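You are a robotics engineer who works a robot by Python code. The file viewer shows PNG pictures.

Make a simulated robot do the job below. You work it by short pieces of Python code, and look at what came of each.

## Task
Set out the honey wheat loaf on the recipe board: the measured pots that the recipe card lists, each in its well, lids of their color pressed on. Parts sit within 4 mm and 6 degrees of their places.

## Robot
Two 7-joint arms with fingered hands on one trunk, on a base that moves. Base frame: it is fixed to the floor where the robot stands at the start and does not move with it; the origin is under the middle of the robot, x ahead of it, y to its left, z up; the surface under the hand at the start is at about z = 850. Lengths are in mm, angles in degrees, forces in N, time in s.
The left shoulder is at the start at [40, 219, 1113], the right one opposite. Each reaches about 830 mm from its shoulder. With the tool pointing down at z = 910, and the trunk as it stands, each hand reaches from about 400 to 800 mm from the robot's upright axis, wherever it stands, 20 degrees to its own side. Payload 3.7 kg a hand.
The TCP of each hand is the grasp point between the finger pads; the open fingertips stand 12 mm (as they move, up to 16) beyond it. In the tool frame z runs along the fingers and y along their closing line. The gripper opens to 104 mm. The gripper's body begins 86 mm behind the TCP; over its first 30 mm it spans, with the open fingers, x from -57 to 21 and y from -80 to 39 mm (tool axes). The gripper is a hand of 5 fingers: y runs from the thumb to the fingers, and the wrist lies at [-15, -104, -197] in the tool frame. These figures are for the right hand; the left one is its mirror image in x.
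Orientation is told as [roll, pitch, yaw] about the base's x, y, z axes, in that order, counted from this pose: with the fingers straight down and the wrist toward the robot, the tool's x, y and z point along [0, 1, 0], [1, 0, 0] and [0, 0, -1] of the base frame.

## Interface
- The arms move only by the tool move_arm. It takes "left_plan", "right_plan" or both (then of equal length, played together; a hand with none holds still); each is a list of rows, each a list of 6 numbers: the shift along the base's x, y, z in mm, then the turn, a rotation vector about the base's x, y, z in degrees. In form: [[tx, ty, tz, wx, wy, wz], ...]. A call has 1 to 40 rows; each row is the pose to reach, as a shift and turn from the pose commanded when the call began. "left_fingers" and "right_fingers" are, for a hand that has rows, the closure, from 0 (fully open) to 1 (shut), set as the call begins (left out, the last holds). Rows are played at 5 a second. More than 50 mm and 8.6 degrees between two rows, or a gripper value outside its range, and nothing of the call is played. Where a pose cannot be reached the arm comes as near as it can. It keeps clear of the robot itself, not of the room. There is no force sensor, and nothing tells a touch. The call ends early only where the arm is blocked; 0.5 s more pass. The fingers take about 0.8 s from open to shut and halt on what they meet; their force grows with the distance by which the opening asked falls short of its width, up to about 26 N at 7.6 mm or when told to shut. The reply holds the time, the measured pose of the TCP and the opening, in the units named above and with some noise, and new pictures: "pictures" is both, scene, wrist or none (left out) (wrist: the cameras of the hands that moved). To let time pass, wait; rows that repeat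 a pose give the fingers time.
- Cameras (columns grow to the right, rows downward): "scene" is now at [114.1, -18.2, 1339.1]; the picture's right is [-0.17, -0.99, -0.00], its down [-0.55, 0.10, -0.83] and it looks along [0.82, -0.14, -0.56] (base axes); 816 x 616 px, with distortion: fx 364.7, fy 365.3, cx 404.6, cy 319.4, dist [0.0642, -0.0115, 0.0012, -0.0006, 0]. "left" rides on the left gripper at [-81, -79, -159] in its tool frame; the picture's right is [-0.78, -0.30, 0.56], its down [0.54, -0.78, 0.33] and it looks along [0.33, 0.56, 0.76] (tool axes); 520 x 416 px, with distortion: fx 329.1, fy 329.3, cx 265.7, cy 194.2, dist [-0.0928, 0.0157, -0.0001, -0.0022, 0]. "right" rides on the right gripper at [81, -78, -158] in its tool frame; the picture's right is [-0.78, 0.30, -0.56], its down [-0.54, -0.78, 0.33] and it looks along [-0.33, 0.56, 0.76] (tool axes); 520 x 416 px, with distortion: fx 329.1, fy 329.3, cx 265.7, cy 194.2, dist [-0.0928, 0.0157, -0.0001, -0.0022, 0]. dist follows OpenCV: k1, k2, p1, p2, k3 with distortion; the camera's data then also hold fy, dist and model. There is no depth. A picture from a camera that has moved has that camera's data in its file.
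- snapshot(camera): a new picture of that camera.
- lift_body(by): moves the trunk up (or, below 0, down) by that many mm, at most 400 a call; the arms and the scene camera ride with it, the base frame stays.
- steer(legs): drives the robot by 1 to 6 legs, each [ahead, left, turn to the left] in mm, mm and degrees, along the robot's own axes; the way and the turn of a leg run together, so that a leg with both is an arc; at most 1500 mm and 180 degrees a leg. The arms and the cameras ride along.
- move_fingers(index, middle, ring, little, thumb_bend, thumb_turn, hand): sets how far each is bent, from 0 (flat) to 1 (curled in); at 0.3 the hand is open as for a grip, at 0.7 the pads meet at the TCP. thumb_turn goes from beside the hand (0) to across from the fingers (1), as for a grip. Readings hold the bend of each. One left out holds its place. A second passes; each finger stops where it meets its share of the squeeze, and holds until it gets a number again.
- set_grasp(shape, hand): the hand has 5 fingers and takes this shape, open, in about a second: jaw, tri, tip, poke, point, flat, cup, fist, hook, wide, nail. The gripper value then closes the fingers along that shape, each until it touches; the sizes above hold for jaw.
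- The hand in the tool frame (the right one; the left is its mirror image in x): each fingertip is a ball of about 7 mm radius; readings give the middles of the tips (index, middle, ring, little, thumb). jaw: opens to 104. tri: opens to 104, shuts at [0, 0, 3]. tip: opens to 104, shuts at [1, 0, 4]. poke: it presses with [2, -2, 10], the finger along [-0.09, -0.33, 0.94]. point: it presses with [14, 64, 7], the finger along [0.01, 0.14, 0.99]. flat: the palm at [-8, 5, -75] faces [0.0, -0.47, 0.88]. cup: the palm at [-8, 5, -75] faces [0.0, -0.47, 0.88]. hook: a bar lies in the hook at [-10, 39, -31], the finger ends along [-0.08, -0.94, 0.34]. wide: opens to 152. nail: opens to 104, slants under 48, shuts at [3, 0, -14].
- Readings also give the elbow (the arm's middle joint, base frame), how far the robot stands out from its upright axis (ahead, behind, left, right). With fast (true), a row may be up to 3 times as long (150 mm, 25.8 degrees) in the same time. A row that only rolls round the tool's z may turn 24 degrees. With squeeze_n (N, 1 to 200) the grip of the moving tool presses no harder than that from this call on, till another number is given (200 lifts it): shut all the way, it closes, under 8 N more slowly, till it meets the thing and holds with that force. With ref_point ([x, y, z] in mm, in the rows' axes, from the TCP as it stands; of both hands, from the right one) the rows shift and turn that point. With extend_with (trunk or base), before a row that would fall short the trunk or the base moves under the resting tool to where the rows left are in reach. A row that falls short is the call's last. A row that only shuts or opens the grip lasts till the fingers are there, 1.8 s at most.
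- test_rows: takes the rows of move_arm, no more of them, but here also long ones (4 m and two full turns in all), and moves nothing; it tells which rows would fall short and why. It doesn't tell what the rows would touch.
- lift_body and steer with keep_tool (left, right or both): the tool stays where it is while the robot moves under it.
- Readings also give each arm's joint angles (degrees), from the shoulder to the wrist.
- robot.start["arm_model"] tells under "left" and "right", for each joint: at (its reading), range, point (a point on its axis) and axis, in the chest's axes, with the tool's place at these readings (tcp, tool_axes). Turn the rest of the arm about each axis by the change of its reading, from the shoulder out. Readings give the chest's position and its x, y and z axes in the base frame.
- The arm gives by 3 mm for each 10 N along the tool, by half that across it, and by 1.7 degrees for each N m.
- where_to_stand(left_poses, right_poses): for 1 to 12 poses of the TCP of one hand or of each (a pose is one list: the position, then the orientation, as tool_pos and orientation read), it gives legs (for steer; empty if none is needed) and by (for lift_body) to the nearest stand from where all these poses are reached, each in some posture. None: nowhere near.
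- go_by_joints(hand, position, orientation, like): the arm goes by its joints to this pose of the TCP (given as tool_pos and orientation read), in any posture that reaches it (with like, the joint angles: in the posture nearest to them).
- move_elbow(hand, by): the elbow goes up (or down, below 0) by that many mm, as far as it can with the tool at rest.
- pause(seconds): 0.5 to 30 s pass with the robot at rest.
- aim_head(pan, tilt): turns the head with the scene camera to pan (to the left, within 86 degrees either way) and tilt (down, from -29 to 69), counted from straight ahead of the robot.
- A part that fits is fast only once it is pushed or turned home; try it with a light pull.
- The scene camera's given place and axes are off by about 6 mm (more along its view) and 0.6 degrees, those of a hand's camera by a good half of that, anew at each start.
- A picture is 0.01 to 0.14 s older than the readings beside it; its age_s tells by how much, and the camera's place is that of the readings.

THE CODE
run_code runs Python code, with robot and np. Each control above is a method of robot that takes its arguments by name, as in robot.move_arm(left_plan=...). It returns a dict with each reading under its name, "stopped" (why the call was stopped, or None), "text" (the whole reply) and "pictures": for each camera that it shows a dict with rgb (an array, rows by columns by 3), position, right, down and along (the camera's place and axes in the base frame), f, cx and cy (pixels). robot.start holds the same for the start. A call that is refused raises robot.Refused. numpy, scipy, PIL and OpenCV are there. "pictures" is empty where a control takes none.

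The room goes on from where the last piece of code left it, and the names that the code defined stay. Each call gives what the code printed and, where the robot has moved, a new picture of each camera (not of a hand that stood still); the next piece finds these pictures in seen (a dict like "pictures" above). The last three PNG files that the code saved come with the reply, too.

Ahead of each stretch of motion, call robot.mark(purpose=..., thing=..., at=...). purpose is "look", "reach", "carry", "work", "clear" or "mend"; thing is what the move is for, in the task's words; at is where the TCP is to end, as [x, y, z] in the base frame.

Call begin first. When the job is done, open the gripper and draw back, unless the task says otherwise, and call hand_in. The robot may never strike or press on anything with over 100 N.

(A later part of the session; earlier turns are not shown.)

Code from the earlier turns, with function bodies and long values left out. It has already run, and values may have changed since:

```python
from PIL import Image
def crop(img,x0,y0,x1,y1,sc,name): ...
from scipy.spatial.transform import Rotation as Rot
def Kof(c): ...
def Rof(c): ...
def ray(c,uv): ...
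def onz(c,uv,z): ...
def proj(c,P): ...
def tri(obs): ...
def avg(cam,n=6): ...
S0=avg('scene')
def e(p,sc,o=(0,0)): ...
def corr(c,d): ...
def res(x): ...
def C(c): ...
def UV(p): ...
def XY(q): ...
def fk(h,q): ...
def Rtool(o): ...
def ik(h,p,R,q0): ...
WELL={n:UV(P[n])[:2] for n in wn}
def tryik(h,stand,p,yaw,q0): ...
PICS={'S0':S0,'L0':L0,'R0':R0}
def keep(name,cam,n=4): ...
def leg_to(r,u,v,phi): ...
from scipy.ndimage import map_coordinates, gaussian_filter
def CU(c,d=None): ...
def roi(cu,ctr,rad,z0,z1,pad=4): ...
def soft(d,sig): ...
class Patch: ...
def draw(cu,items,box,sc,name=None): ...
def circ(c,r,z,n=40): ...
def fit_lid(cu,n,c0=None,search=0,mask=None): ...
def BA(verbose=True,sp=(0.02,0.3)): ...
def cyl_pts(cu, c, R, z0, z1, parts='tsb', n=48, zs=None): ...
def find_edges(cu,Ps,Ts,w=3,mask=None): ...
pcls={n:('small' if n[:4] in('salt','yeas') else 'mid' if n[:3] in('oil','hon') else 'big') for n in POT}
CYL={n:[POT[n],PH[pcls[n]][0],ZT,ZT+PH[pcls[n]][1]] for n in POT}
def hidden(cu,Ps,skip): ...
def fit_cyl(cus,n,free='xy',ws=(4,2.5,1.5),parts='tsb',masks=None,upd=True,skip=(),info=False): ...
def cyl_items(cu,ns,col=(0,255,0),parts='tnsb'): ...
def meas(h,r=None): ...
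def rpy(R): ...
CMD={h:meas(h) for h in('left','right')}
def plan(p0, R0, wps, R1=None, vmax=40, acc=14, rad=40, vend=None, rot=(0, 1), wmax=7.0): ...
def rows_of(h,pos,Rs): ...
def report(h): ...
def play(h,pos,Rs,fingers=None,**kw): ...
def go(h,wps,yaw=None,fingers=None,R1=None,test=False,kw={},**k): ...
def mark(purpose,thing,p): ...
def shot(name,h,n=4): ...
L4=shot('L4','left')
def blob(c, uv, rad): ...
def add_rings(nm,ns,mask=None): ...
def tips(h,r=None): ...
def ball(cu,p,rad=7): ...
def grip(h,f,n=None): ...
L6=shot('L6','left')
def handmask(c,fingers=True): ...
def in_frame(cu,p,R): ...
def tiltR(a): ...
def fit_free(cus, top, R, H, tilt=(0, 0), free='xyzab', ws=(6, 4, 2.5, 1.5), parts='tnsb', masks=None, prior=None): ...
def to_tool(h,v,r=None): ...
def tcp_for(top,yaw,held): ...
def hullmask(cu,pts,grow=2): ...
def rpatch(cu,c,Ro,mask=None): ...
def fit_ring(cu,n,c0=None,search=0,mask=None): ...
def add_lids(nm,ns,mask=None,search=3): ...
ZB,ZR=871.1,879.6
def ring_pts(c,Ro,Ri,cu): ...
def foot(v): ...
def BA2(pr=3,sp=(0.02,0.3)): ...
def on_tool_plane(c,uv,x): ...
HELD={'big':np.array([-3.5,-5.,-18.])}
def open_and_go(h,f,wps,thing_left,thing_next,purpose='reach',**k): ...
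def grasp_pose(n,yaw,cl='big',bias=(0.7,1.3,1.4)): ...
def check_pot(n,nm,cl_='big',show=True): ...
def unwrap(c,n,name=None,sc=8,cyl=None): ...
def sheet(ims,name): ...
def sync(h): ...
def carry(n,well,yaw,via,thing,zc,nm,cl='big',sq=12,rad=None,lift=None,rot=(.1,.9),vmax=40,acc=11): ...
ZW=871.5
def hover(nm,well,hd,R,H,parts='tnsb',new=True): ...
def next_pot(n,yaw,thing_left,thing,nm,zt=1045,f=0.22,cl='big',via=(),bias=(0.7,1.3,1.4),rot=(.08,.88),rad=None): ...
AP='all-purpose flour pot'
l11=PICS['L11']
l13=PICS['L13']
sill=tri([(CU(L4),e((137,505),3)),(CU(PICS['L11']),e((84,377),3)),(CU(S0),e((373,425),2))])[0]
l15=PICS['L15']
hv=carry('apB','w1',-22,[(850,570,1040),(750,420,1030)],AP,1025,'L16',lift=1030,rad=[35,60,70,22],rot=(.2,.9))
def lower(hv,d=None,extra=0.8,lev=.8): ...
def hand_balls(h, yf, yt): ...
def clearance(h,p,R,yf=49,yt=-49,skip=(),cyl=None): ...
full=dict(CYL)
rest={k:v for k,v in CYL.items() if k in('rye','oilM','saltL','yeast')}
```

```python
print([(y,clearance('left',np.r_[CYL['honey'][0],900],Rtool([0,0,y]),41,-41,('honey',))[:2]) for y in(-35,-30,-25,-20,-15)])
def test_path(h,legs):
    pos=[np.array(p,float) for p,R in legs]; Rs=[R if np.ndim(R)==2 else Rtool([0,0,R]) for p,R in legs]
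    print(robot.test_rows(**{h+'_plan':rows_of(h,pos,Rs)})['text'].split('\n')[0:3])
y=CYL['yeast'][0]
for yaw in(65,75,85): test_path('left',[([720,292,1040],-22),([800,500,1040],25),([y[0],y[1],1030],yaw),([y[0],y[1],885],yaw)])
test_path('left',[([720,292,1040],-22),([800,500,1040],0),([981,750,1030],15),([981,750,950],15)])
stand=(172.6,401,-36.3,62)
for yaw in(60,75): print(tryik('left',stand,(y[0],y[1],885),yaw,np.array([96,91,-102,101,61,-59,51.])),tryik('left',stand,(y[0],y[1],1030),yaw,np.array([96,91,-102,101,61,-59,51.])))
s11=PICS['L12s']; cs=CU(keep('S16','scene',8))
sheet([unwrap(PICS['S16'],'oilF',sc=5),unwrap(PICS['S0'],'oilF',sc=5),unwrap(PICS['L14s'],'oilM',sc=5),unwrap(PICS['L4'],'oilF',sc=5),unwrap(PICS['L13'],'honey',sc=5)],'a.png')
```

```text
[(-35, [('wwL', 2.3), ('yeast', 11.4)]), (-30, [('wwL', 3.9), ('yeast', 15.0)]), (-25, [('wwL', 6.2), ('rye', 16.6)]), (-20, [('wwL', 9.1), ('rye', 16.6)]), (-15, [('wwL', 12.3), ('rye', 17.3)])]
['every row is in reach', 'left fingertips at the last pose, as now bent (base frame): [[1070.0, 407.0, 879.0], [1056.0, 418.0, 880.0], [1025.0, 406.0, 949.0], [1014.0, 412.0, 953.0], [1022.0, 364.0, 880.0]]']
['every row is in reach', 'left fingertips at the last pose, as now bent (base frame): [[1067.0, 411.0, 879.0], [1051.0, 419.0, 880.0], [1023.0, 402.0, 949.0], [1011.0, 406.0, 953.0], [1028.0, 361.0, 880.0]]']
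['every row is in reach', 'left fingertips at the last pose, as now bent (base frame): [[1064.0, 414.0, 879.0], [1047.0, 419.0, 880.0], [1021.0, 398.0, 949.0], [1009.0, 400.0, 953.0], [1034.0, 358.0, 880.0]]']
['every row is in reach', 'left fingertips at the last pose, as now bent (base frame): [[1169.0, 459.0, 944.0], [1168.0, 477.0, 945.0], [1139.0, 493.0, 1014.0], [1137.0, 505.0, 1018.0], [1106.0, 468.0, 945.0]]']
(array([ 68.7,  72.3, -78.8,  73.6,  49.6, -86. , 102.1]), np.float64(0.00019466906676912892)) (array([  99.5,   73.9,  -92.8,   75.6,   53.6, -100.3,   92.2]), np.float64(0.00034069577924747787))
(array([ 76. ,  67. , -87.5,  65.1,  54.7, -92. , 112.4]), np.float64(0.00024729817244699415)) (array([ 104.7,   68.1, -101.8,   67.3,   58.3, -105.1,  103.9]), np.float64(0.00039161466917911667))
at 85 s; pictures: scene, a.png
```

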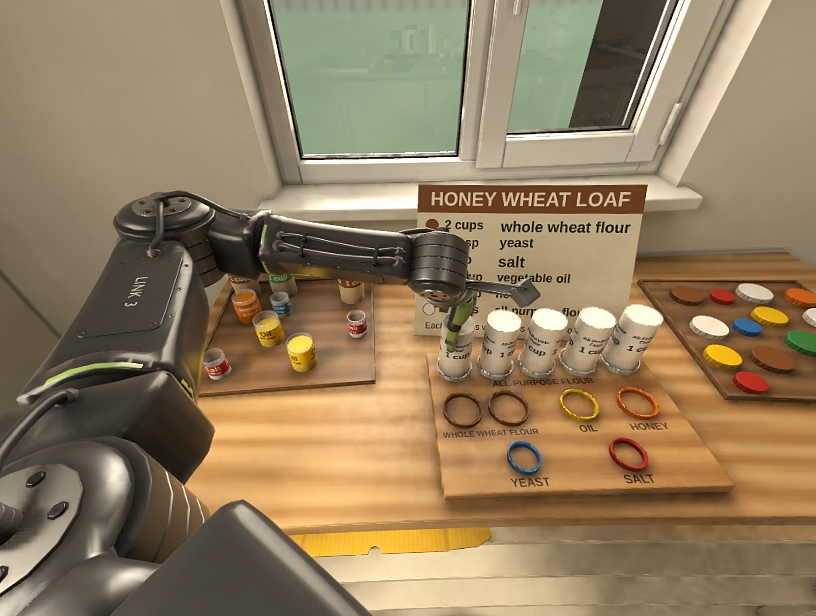

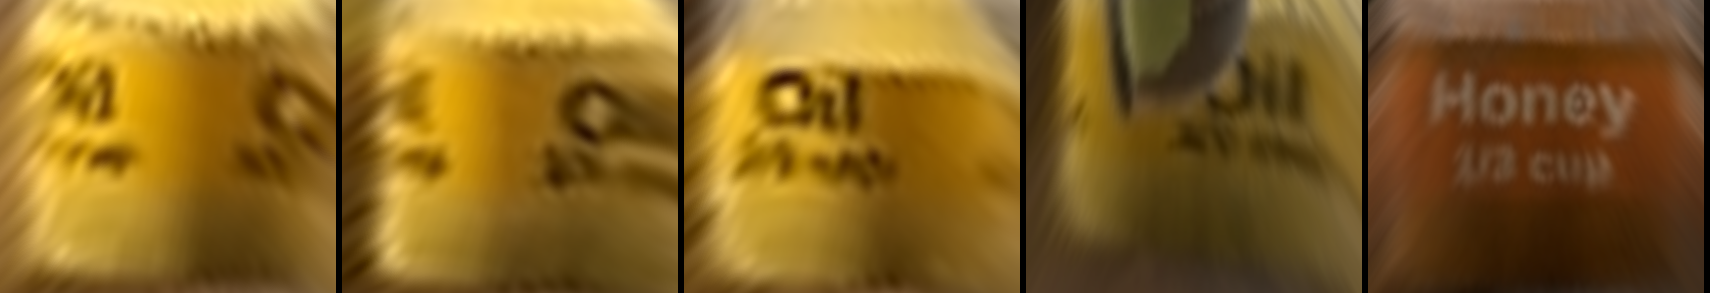

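```python
HELD['mid']=np.array([-1.,-2.,-16.]); HELD['small']=np.array([-1.,-2.,-14.])
GUARD={'yf':49,'skip':(),'held':None,'min':6}
def path_clear(h,pos,Rs):
    worst=('',999,0)
    for i,(p,R) in enumerate(zip(pos,Rs)):
        c=clearance(h,p,R,GUARD['yf'],-GUARD['yf'],GUARD['skip'])
        if c and c[0][1]<worst[1]: worst=(c[0][0],c[0][1],i)
        if GUARD['held'] is not None:
            hd,r_,H=GUARD['held']; t=p+R@hd
            for n,(cc,r2,z0,z1) in CYL.items():
                if n in GUARD['skip']: continue
                dr=np.linalg.norm(t[:2]-cc)-r_-r2; dz=t[2]-H-z1; d=np.hypot(max(dr,0),dz) if dz>0 else dr
                if d<worst[1]: worst=('load/'+n,round(d,1),i)
    return worst
def go(h,wps,yaw=None,fingers=None,R1=None,test=False,kw={},guard=True,**k):
    p0,R0=CMD[h]
    if yaw is not None: R1=Rtool([0,0,yaw])
    pos,Rs=plan(p0,R0,wps,R1,**k); w=path_clear(h,pos,Rs) if guard else ('',99,0)
    if w[1]<25 or test: print(len(pos),'rows, nearest',w)
    if test: print(robot.test_rows(**{h+'_plan':rows_of(h,pos,Rs)})['text'].split('\n')[0]); return pos,Rs
    if w[1]<GUARD['min']: raise RuntimeError('too close %s'%(w,))
    return play(h,pos,Rs,fingers,**kw)
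def check_pot(n,nm,show=True):
    c=shot(nm,'left'); cl=CU(c); cc,R,z0,z1=CYL[n]
    v,q,g=fit_free([cl],[cc[0],cc[1],z1],R,z1-z0,free='xy',masks=[handmask(c)],ws=(4,2.5,1.5)); print(n,'seen',v[:3],'model',cc,q,'in tool',to_tool('left',v)[0])
    if show: draw(cl,[(g[0][::2],(0,255,0))],(170,140,400,370),3,'c.png')
    return v,q
def next_pot(n,yaw,thing_left,thing,nm,zt=1045,f=0.22,f2=None,cl='big',via=(),rot=(.08,.88),rad=None,left=None,release=True):
    p0,R0=CMD['left']
    if release: mark('clear',thing_left,[p0[0],p0[1],zt]); grip('left',f); sync('left')
    p0=CMD['left'][0]; tg=grasp_pose(n,yaw,cl,(0,0,0)); mark('reach',thing,tg)
    GUARD.update(yf=59-50*(f2 or f),skip=(n,left),held=None)
    go('left',[[p0[0],p0[1],zt]]+[list(x) for x in via]+[[tg[0],tg[1],via[-1][2] if via else zt],tg],yaw=yaw,rad=rad or [45]+[70]*len(via)+[45],rot=rot,vmax=46,fingers=f2)
    v,q=check_pot(n,nm); d=to_tool('left',v)[0]-HELD[cl]
    ok=np.abs(d).max()<4.5 and q[0]>50
    if ok: CYL[n][0]=v[:2].copy()
    return ok
CYL['honey'][3]=915.3; CYL['oilF'][3]=915.3
print(next_pot('honey',-10,AP,'honey pot','L17',f=0.25,f2=0.34,cl='mid',left='w1',via=[(810,560,1040)]))
```

```text
left t=85.9 at [719.2 292.1 962.3] rpy [  1.3  -1.3 -22.3] off [ 0.7 -1.3 -1.6] rot [-0.1  0.2 -0.3] w=80.5 q=[ 93.  54. -97. 117.  51. -79.  81.] chest z 1173.6 
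tips [[-8.8, 46.8, 4.2], [8.8, 46.7, 4.4], [-0.7, -46.9, 3.9]]
21 rows, nearest ('wwL', 7.5, 18)
left t=91.2 at [895.8 719.8 901.7] rpy [  0.    0.1 -10.1] off [0.3 0.2 2.4] rot [ 0.   0.1 -0.1] w=69.6 q=[ 84.  96. -98.  77.  87. -40.  11.] chest z 1168.1 
honey seen [894.3 718.6 915.3] model [893.4 719. ] (127, 137, 0.19) in tool [ -1.5  -1.3 -13.6]
True
at 91 s; pictures: scene, left, c.png
```

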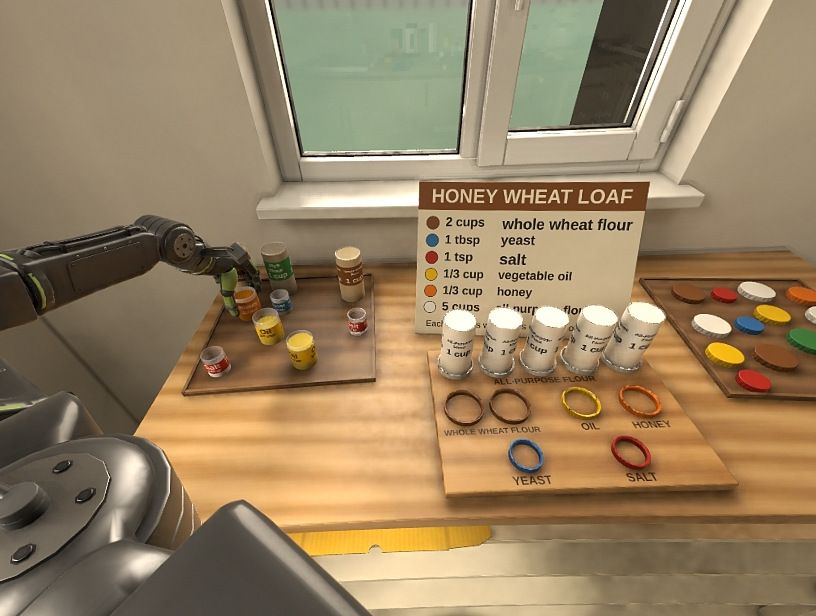

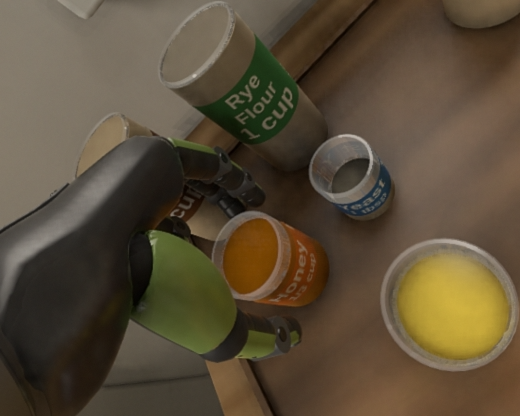

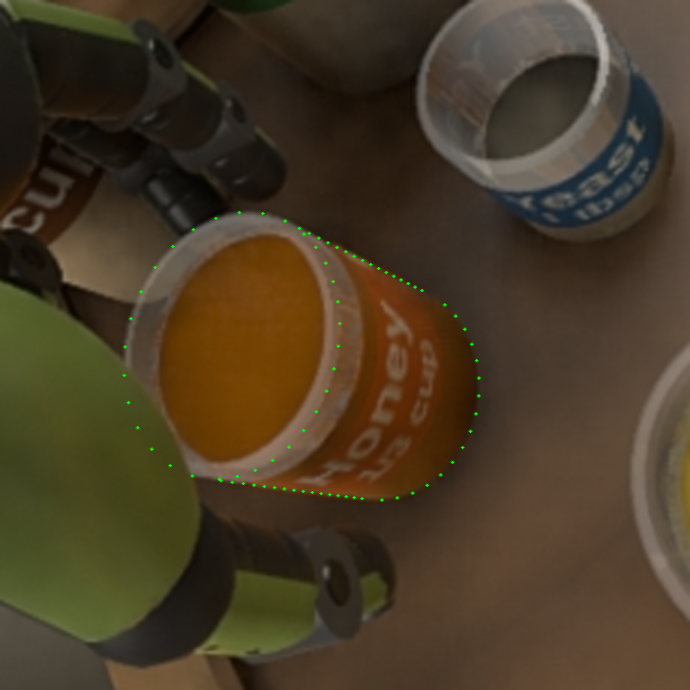

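```python
def carry(n,well,yaw,via,thing,zc,nm,sq=12,rad=None,lift=None,rot=(.1,.9),vmax=40,acc=11):
    c,R,z0,z1=CYL.pop(n); H=z1-z0
    grip('left',1,sq); sync('left')
    cg=shot(nm+'g','left',2); p,Rt=meas('left')
    v,q,g=fit_free([CU(cg)],[c[0],c[1],z1],R,H,free='xy',masks=[handmask(cg)],ws=(8,5,2.5,1.5)); hd=to_tool('left',v)[0]; print('gripped',v[:3],q,hd)
    ST.update(hd=hd,R=R,H=H,nm=nm,well=well)
    return carry2(yaw,via,thing,zc,rad,lift,rot,vmax,acc)
def carry2(yaw,via,thing,zc,rad=None,lift=None,rot=(.1,.9),vmax=40,acc=11):
    hd,R,H,nm,well=[ST[k] for k in('hd','R','H','nm','well')]
    w=WELL[well]; tg=tcp_for([w[0],w[1],ZR+7+H],yaw,hd+[0,1.5,0]); p0=CMD['left'][0]
    mark('carry',thing,tg-[0,0,15]); GUARD.update(yf=R+5,skip=(),held=(hd,R,H))
    wps=[[p0[0],p0[1],lift or zc]]+[list(x) for x in via]+[[tg[0],tg[1],zc],tg]
    go('left',wps,yaw=yaw,rad=rad or [30]+[70]*len(via)+[22],rot=rot,vmax=vmax,acc=acc)
    hv=hover(nm,well,hd,R,H); Image.open('a.png').resize((800,632)).save('a.png'); return hv
ST={}
l17=PICS['L17']; print(fit_cyl([CU(l17),CU(l13),CU(PICS['L9'])],'yeast','xyrt',parts='tnsb'),fit_cyl([CU(l17),CU(l13)],'oilM','xyrt',parts='t',upd=False))
hv=carry('honey','honey',-39,[(625,390,1030)],'honey pot',1020,'L18',sq=10,lift=1020,rad=[45,130,45],rot=(.15,.85))
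```

```text
(array([909. , 651.9,  18.5, 857.5, 897.8]), 161, 321, 0.5) (array([820.2, 655.3,  24.1, 857.5, 913.3]), 26, 45, 0.36)
left t=93.3 at [895.8 719.3 901.5] rpy [  0.    0.1 -10.2] off [ 0.2 -0.3  2.2] rot [ 0.   0.1 -0.2] w=39.4 q=[ 84.  95. -98.  77.  87. -40.  11.] chest z 1168.0 
tips [[-9.1, 26.0, 4.3], [9.0, 26.4, 4.6], [-0.1, -30.2, 2.8]]
gripped [894.1 719.  915.3] (90, 96, 0.13) [ -0.5  -1.6 -13.8]
31 rows, nearest ('wwL', 8.7, 0)
left t=100.4 at [625.7   5.3 930.9] rpy [  0.    0.3 -39.1] off [-1.5  2.   0.3] rot [ 0.2  0.2 -0.1] w=39.5 q=[ 84.   5. -89.  71.  51. -73.  69.] chest z 1170.0 
held [626.6   4.7 944.7  -0.6   1.7  24.   57.8] (95, 110, 0.21) [  0.1   1.  -13.8] foot [624.9   4.  886.9]
  ring oil [0.2 0.6] 0.55 6.7
  ring honey [0.5 0.2] 0.48 3.9
  ring salt [0.5 0.3] 0.4 3.9
correction [ 2.2 -0.7] foot over board 15.4
scene correction [ 2.4 -0.5] (90, 95, 0.13)
at 100 s; pictures: scene, left, a.png
```

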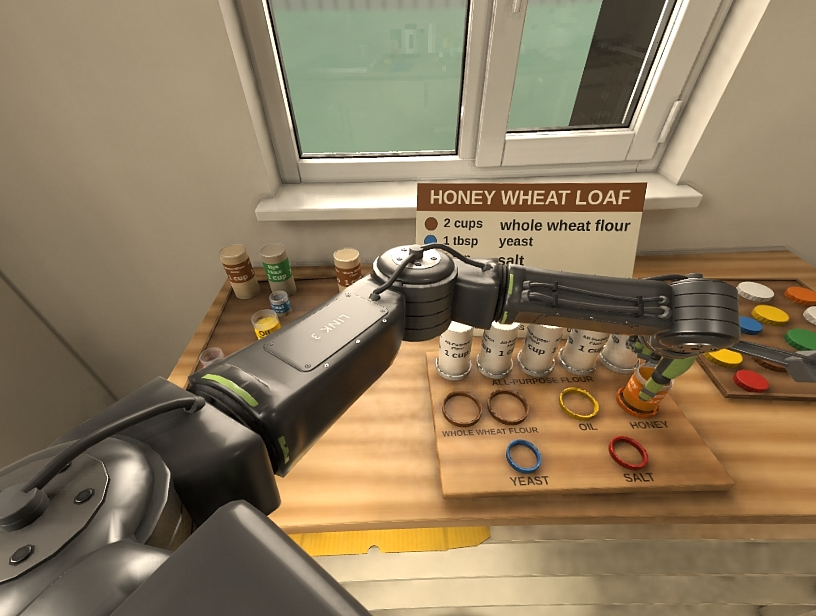

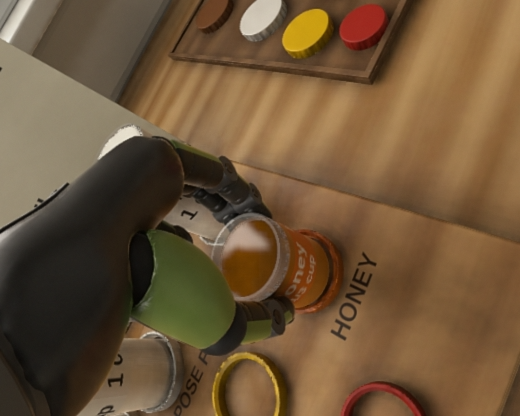

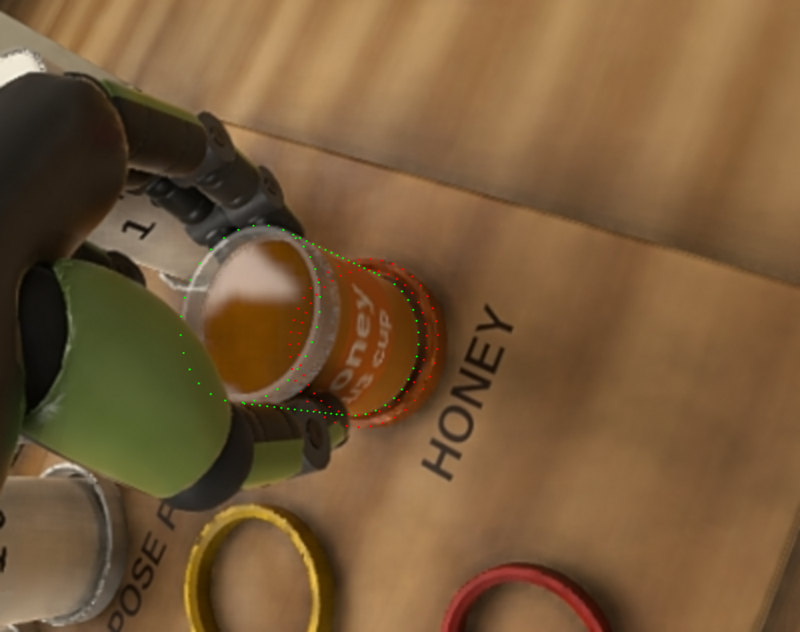

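```python
GUARD.update(held=None)
if lower(hv):
    print(next_pot('oilF',5,'honey pot','oil pot','L19',f=0.36,f2=0.3,cl='mid',left='honey',zt=1010,via=[(615,380,1015)],rad=[45,120,50],rot=(.15,.88)))
    sheet([unwrap(PICS['L19'],'oilF',sc=6),unwrap(PICS['L19'],'oilM',sc=6),unwrap(PICS['L19'],'saltL',sc=7)],'a.png')
```

```text
4 rows, nearest ('w5', 16.8, 0)
left t=102.0 at [628.4   2.4 914.9] rpy [  1.1  -0.8 -39.1] off [ 1.3 -1.9  0.2] rot [-0.2  0.  -0.1] w=39.3 q=[ 83.   4. -90.  70.  48. -72.  70.] chest z 1170.1 
short by 0.2 turned 0.41
left t=103.5 at [627.6   1.5 912.6] rpy [  1.1  -0.7 -39.2] off [ 0.5 -2.7 -2.1] rot [-0.1  0.1 -0.2] w=68.7 q=[ 83.   4. -90.  69.  48. -72.  70.] chest z 1170.1 
tips [[-8.5, 40.8, 3.8], [8.8, 40.2, 3.5], [0.7, -41.8, 3.4]]
23 rows, nearest ('w5', 15.5, 0)
left t=109.0 at [750.1 580.5 901.7] rpy [-0.3 -0.   4.8] off [-1.9  2.7  2.4] rot [-0.3 -0.  -0.2] w=74.3 q=[ 78. 100. -94. 126.  45. -66.  80.] chest z 1163.4 
oilF seen [750.3 576.9 915.3] model [750.1 576.6] (48, 84, 0.43) in tool [ -3.6  -0.1 -13.6]
False
at 109 s; pictures: scene, left, b.png, c.png, a.png
```

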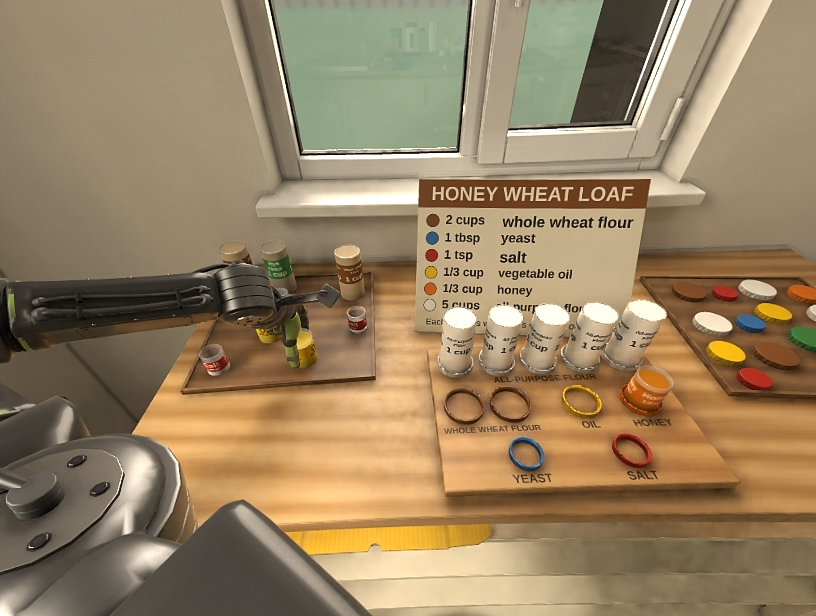

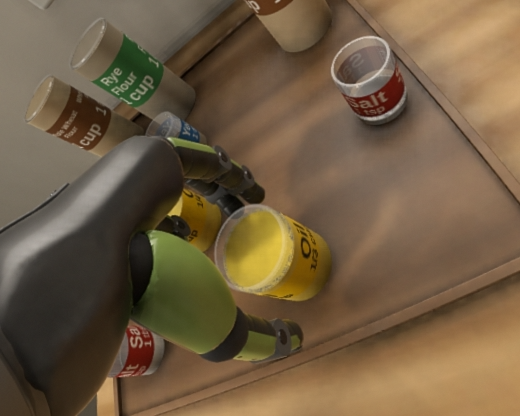

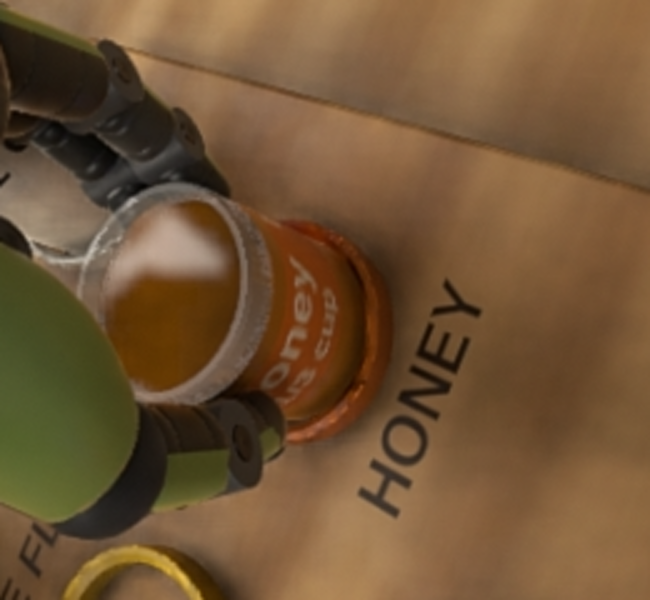

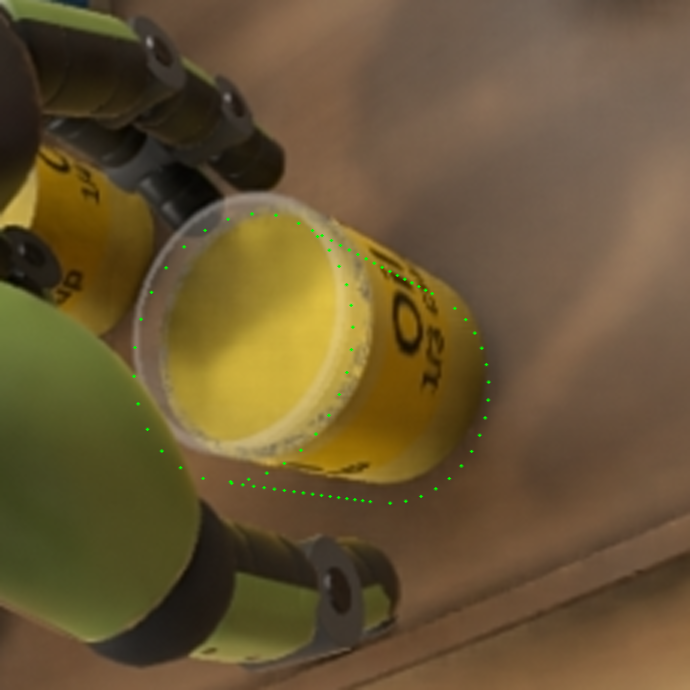

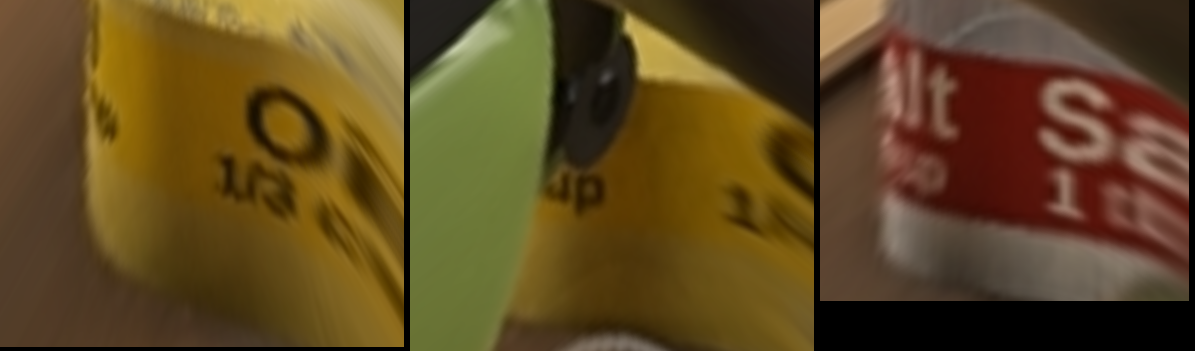

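```python
def fit_search(c,top,R,H,rng=6,mask=None,parts='tnsb',free='xy'):
    cu=CU(c); m=handmask(c) if mask is None else mask; best=None
    for a in(-rng*.6,0,rng*.6):
        for b in(-rng*.6,0,rng*.6):
            v,q,g=fit_free([cu],np.array(top)+[a,b,0],R,H,free=free,masks=[m],ws=(4,2.5,1.5),parts=parts)
            if best is None or q[0]>best[1][0]: best=(v,q,g)
    return best
def check_pot(n,nm,show=True,new=True):
    c=shot(nm,'left') if new else PICS[nm]; cl=CU(c); cc,R,z0,z1=CYL[n]
    v,q,g=fit_search(c,[cc[0],cc[1],z1],R,z1-z0); print(n,'seen',v[:3],'model',cc,q,'in tool',to_tool('left',v)[0])
    if show: draw(cl,[(g[0][::2],(0,255,0))],(170,140,400,370),2.5 if 0 else 2,'c.png')
    return v,q
v,q=check_pot('oilF','L19',new=False)
l19=PICS['L19']
print(fit_search(l19,[836,482,899],18.8,41.5,free='xyr')[:2],fit_search(PICS['L11'],[836,482,899],18.8,41.5,free='xyr')[:2],fit_cyl([CU(PICS[k]) for k in('L4','L6','L9','L11','L19')],'saltR','xyrt',parts='tnsb',ws=(5,3,2,1.5)))
CYL['oilF'][0]=v[:2].copy()
```

```text
oilF seen [754.7 576.  915.3] model [750.1 576.6] (125, 147, 0.24) in tool [ -4.9   4.1 -13.6]
(array([830.6, 479.2, 899. ,   0. ,   0. ,  18.3,  41.5]), (124, 150, 0.21)) (array([837.1, 478.9, 899. ,   0. ,   0. ,  18.5,  41.5]), (128, 160, 0.29)) (array([836.1, 480.2,  17.5, 857.5, 902.6]), 288, 564, 0.49)
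at 109 s; pictures: c.png
```

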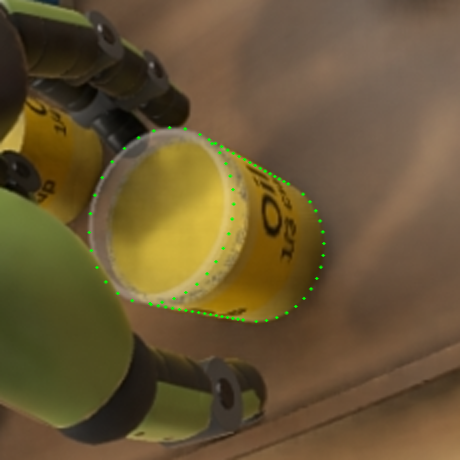

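```python
for nm in('L5','L9','L19'):
    print(nm,'oilF',fit_search(PICS[nm],[751,576.5,915.3],24,57.8)[:2])
for nm in('L4','L6','L9','L11','L19'):
    print(nm,'saltR',fit_search(PICS[nm],[835,480,899],18.6,41.5)[:2])
for nm in('L9','L13','L17','L19'):
    print(nm,'rye',fit_search(PICS[nm],[978.7,663,969.5],27.6,112)[:2])
for nm in('L9','L13','L19'):
    print(nm,'wwL',fit_search(PICS[nm],[978.7,748.5,969.5],27.6,112)[:2])
S19=keep('S19','scene')
for nm in('S4','S9','S16','S19'):
    cs=CU(PICS[nm]); print(nm,fit_free([cs],[751,576.5,915.3],24,57.8,free='xy',ws=(2.5,1.5))[:2],fit_free([cs],[835,480,899],18.6,41.5,free='xy',ws=(2.5,1.5))[0][:2])
cl=CU(l19); draw(cl,[(cyl_pts(cl,np.array([836.5,479.5]),18.6,857.5,899,'tnsb')[0],(0,255,0))],(310,20,430,140),6,'a.png');
```

```text
L5 oilF (array([751.5, 577.6, 915.3,   0. ,   0. ,  24. ,  57.8]), (73, 86, 0.23))
L9 oilF (array([752.9, 576.9, 915.3,   0. ,   0. ,  24. ,  57.8]), (106, 156, 0.29))
L19 oilF (array([754.7, 576. , 915.3,   0. ,   0. ,  24. ,  57.8]), (125, 147, 0.25))
L4 saltR (array([837.4, 481.4, 899. ,   0. ,   0. ,  18.6,  41.5]), (92, 157, 0.36))
L6 saltR (array([830.8, 478. , 899. ,   0. ,   0. ,  18.6,  41.5]), (103, 151, 0.3))
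L9 saltR (array([829.5, 482.7, 899. ,   0. ,   0. ,  18.6,  41.5]), (129, 151, 0.19))
L11 saltR (array([837.1, 478.8, 899. ,   0. ,   0. ,  18.6,  41.5]), (115, 160, 0.24))
L19 saltR (array([830.8, 479.2, 899. ,   0. ,   0. ,  18.6,  41.5]), (110, 152, 0.3))
L9 rye (array([983. , 663.9, 969.5,   0. ,   0. ,  27.6, 112. ]), (118, 133, 0.25))
L13 rye (array([978.7, 663.1, 969.5,   0. ,   0. ,  27.6, 112. ]), (98, 110, 0.16))
L17 rye (array([981.6, 662.8, 969.5,   0. ,   0. ,  27.6, 112. ]), (105, 140, 0.29))
L19 rye (array([982.6, 662.2, 969.5,   0. ,   0. ,  27.6, 112. ]), (130, 150, 0.17))
L9 wwL (array([980.2, 748.4, 969.5,   0. ,   0. ,  27.6, 112. ]), (105, 121, 0.18))
L13 wwL (array([978.9, 748.4, 969.5,   0. ,   0. ,  27.6, 112. ]), (123, 145, 0.18))
L19 wwL (array([986.4, 750.7, 969.5,   0. ,   0. ,  27.6, 112. ]), (103, 122, 0.24))
S4 (array([752.9, 576.2, 915.3,   0. ,   0. ,  24. ,  57.8]), (142, 160, 0.18)) [839.2 479.2]
S9 (array([753.1, 576. , 915.3,   0. ,   0. ,  24. ,  57.8]), (133, 159, 0.19)) [839.7 479.6]
S16 (array([753. , 576.5, 915.3,   0. ,   0. ,  24. ,  57.8]), (124, 160, 0.22)) [839.3 479.7]
S19 (array([751.5, 576.5, 915.3,   0. ,   0. ,  24. ,  57.8]), (87, 143, 0.36)) [839.7 479.7]
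at 109 s; pictures: a.png
```

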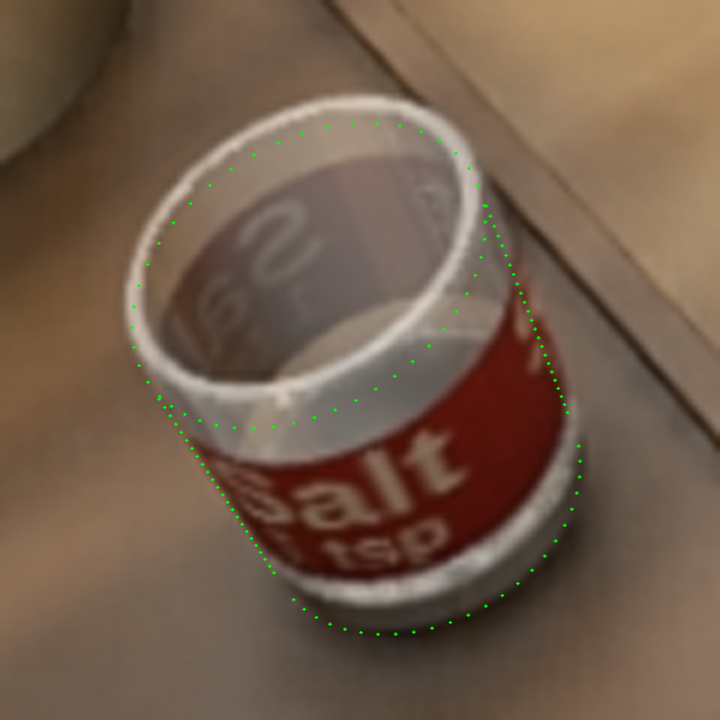

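```python
for nm in('S9','S16','L18s'):
    cs=CU(PICS[nm]); print(nm,fit_free([cs],[980,748.5,969.5],27.6,112,free='xy',ws=(2.5,1.5),parts='tns')[:2],fit_free([cs],[980,663,969.5],27.6,112,free='xy',ws=(2.5,1.5),parts='tns')[0][:2])
def ridge_map(c,sig=1.0):
    g=c['rgb'].astype(float).min(2); g=np.log(g+10)
    xx=gaussian_filter(g,sig,order=(0,2)); yy=gaussian_filter(g,sig,order=(2,0)); xy=gaussian_filter(g,sig,order=(1,1))
    return xx,yy,xy
def rim_score(cu,H,v,mask,n=90):
    t=np.linspace(0,2*np.pi,n,endpoint=False); Ro=tiltR(v[4:6]) if len(v)>4 else np.eye(3)
    Ps=np.c_[v[3]*np.cos(t),v[3]*np.sin(t),0*t]@Ro.T+v[:3]; q=proj(cu,Ps); tg=np.roll(q,-1,0)-np.roll(q,1,0); tg/=np.linalg.norm(tg,axis=1)[:,None]; nx,ny=-tg[:,1],tg[:,0]
    f=lambda a:map_coordinates(a,[q[:,1],q[:,0]],order=1,mode='nearest')
    r=-(f(H[0])*nx*nx+f(H[1])*ny*ny+2*f(H[2])*nx*ny); w=f(mask.astype(float)) if mask is not None else 1
    return np.mean(np.tanh(r/.08)*w)
from scipy.optimize import minimize
def fit_rim(cs_,top,r,free='xy',rng=8,masks=None,sig=1.0):
    cus=[CU(c) for c in cs_]; Hs=[ridge_map(c,sig) for c in cs_]; masks=masks or [handmask(c) if c['cam']!='scene' and 'read' in c else None for c in cs_]
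    v=np.r_[top,r].astype(float); ix=['xyzr'.index(k) for k in free]
    sc=lambda u:sum(rim_score(cu,H,u,m) for cu,H,m in zip(cus,Hs,masks))/len(cus)
    g=np.arange(-rng,rng+.1,1.); _,a,b=max((sc(v+[a,b,0,0]),a,b) for a in g for b in g); v+=[a,b,0,0]
    def f(x):
        u=v.copy(); u[ix]+=x; return -sc(u)
    o=minimize(f,np.zeros(len(ix)),method='Nelder-Mead',options=dict(initial_simplex=np.vstack([np.zeros(len(ix)),.6*np.eye(len(ix))]),xatol=.02,fatol=1e-5)); v[ix]+=o.x
    return v,round(-o.fun,2)
for nm in('L4','L6','L9','L11','L19'): print(nm,fit_rim([PICS[nm]],[839,480,899],18))
print(fit_rim([PICS[k] for k in('L4','L6','L9','L11','L19')],[839,480,899],18,'xyzr',3))
print('yeast',fit_rim([PICS[k] for k in('L9','L13','L17')],[909,652,899],18,'xyzr',3))
print('honey',fit_rim([PICS[k] for k in('L13','L17')],[894,719,915],23,'xyzr',3))
print('oil',fit_rim([PICS[k] for k in('L9','L19')],[753.5,576,915],23,'xyzr',3))
```

```text
S9 (array([981. , 747.8, 969.5,   0. ,   0. ,  27.6, 112. ]), (96, 110, 0.15)) [980.2 662.3]
S16 (array([975. , 745. , 969.5,   0. ,   0. ,  27.6, 112. ]), (47, 55, 0.17)) [982.7 663.6]
L18s (array([981.8, 748.3, 969.5,   0. ,   0. ,  27.6, 112. ]), (117, 125, 0.17)) [980.7 662.4]
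L4 (array([837.2, 481.9, 899. ,  18. ]), np.float64(0.96))
L6 (array([838.5, 479.9, 899. ,  18. ]), np.float64(0.96))
L9 (array([837.8, 478.7, 899. ,  18. ]), np.float64(0.88))
L11 (array([837.1, 478.8, 899. ,  18. ]), np.float64(0.97))
L19 (array([840.4, 478.6, 899. ,  18. ]), np.float64(0.98))
(array([835.3, 479.8, 902.8,  17.4]), np.float64(0.67))
yeast (array([904.2, 650.9, 902.7,  17.4]), np.float64(0.91))
honey (array([900. , 722.1, 907.9,  23.4]), np.float64(0.77))
oil (array([754. , 576.8, 915.3,  22.8]), np.float64(0.64))
at 109 s; pictures: none, as the robot has not moved
```

```python
CYL['saltR']=[np.array([837.5,479.3]),18.6,857.5,901.]; CYL['yeast']=[np.array([907.5,651.8]),18.6,857.5,901.]
CYL['wwL'][0]=np.array([981.,748.3]); CYL['rye'][0]=np.array([980.5,662.8])
def centre(v,cl):
    sync('left'); p,R=meas('left'); d=R@(to_tool('left',v)[0]-HELD[cl]); play('left',[p+d*.6,p+d],[CMD['left'][1]]*2)
centre(v,'mid')
hv=carry('oilF','oil',-52,[(615,380,1015)],'oil pot',1015,'L20',sq=10,lift=1000,rad=[45,120,45],rot=(.12,.82))
```

```text
left t=109.8 at [758.8 575.9 897.1] rpy [-0.3 -0.   4.8] off [ 2.2 -1.2 -2.2] rot [-0.3 -0.  -0.2] w=74.3 q=[ 78.  98. -94. 124.  45. -65.  81.] chest z 1163.4 
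left t=112.1 at [758.8 576.1 897.1] rpy [-0.3 -0.   4.8] off [ 2.2 -1.  -2.2] rot [-0.3 -0.  -0.2] w=37.5 q=[ 78.  98. -94. 124.  45. -65.  81.] chest z 1163.4 
tips [[-8.8, 23.6, 3.9], [9.0, 24.9, 4.0], [0.3, -32.3, 2.8]]
gripped [755.7 577.8 915.3] (94, 98, 0.13) [  1.9  -2.9 -18.2]
24 rows, nearest ('w3', 18.5, 23)
left t=118.0 at [626.6  94.6 925.5] rpy [ -0.4   0.1 -52.1] off [ 2.  -1.2 -0.7] rot [-0.2  0.4 -0.1] w=37.1 q=[ 82.  25. -87.  96.  51. -70.  61.] chest z 1164.9 
held [626.5  96.9 943.7   0.6   3.   24.   57.8] (79, 104, 0.17) [  1.2  -1.9 -18.2] foot [623.5  97.5 886. ]
  ring oil [-0.   0.9] 0.48 5.7
  ring salt [-0.2  0.9] 1.0 4.2
correction [1.6 1.5] foot over board 14.5
scene correction [1.8 1.4] (84, 96, 0.19)
at 118 s; pictures: scene, left, a.png
```

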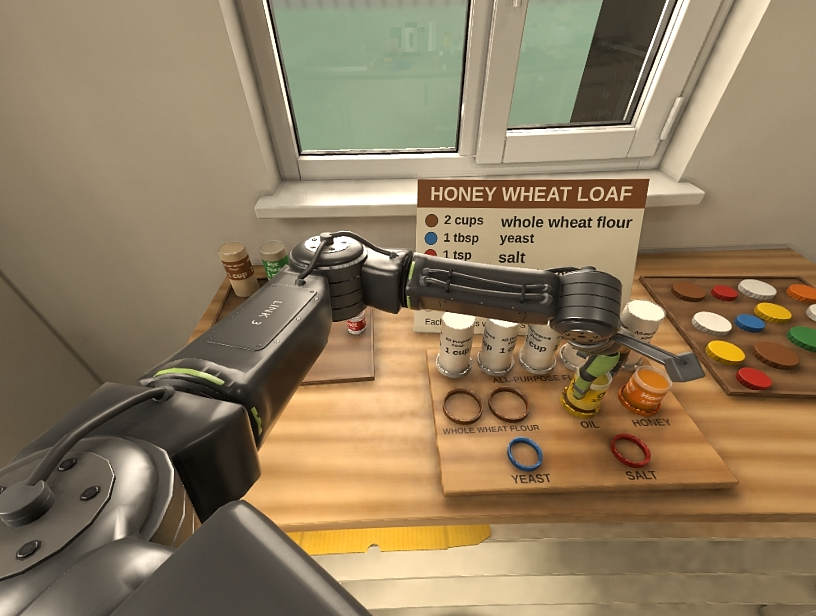

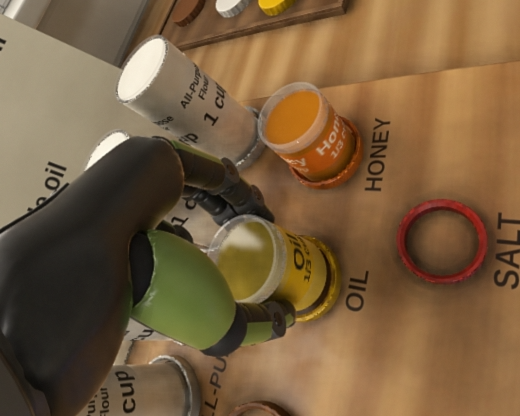

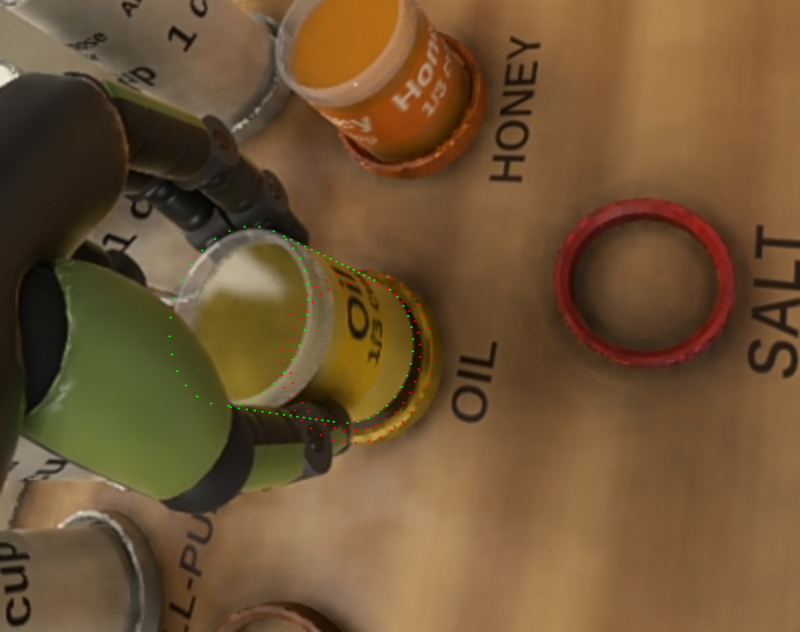

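```python
GUARD.update(held=None)
_old=check_pot
def check_pot(n,nm,show=True,new=True):
    if pcls[n]!='small': return _old(n,nm,show,new)
    c=shot(nm,'left') if new else PICS[nm]; cl=CU(c); cc,R,z0,z1=CYL[n]
    vr,sc=fit_rim([c],[cc[0],cc[1],z1],R-.9)
    v,q,g=fit_free([cl],vr[:3],R,z1-z0,free='xy',masks=[handmask(c)],ws=(1.5,),parts='tsb'); print(n,'rim',vr,sc,'seen',v[:3],'model',cc,q,'in tool',to_tool('left',v)[0])
    draw(cl,[(g[0][::2],(0,255,0))],(190,170,350,340),4,'c.png')
    return v,q
if lower(hv,lev=.4):
    print(next_pot('saltR',-5,'oil pot','salt pot','L21',f=0.36,f2=0.38,cl='small',left='oil',zt=1020,via=[(630,350,1025)],rad=[45,120,50],rot=(.15,.88)))
```

```text
4 rows, nearest ('w3', 15.3, 3)
left t=119.1 at [626.1  97.  911. ] rpy [  0.7  -0.6 -52.2] off [-1.4  0.8  0.7] rot [ 0.2  0.3 -0.2] w=38.1 q=[ 80.  25. -88.  96.  48. -69.  62.] chest z 1164.9 
short by 0.7 turned 0.4
left t=120.6 at [624.5  97.4 910.6] rpy [  0.8  -0.5 -52.2] off [-3.   1.2  0.3] rot [ 0.3  0.2 -0.2] w=66.9 q=[ 80.  25. -88.  96.  48. -70.  62.] chest z 1164.9 
tips [[-8.1, 40.0, 4.6], [8.3, 40.2, 4.6], [-0.1, -42.3, 3.4]]
21 rows, nearest ('w3', 17.7, 0)
left t=125.9 at [842.1 479.  889.2] rpy [-0.1  0.  -5. ] off [ 2.5 -1.1  2.2] rot [-0.1  0.  -0. ] w=63.5 q=[ 72.  77. -84. 103.  48. -62.  69.] chest z 1168.2 
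saltR rim [836.5 481.  901.   17.7] 0.71 seen [836.9 480.8 901. ] model [837.5 479.3] (52, 88, 0.34) in tool [  1.3  -5.3 -11.8]
True
at 126 s; pictures: scene, left, b.png, c.png
```

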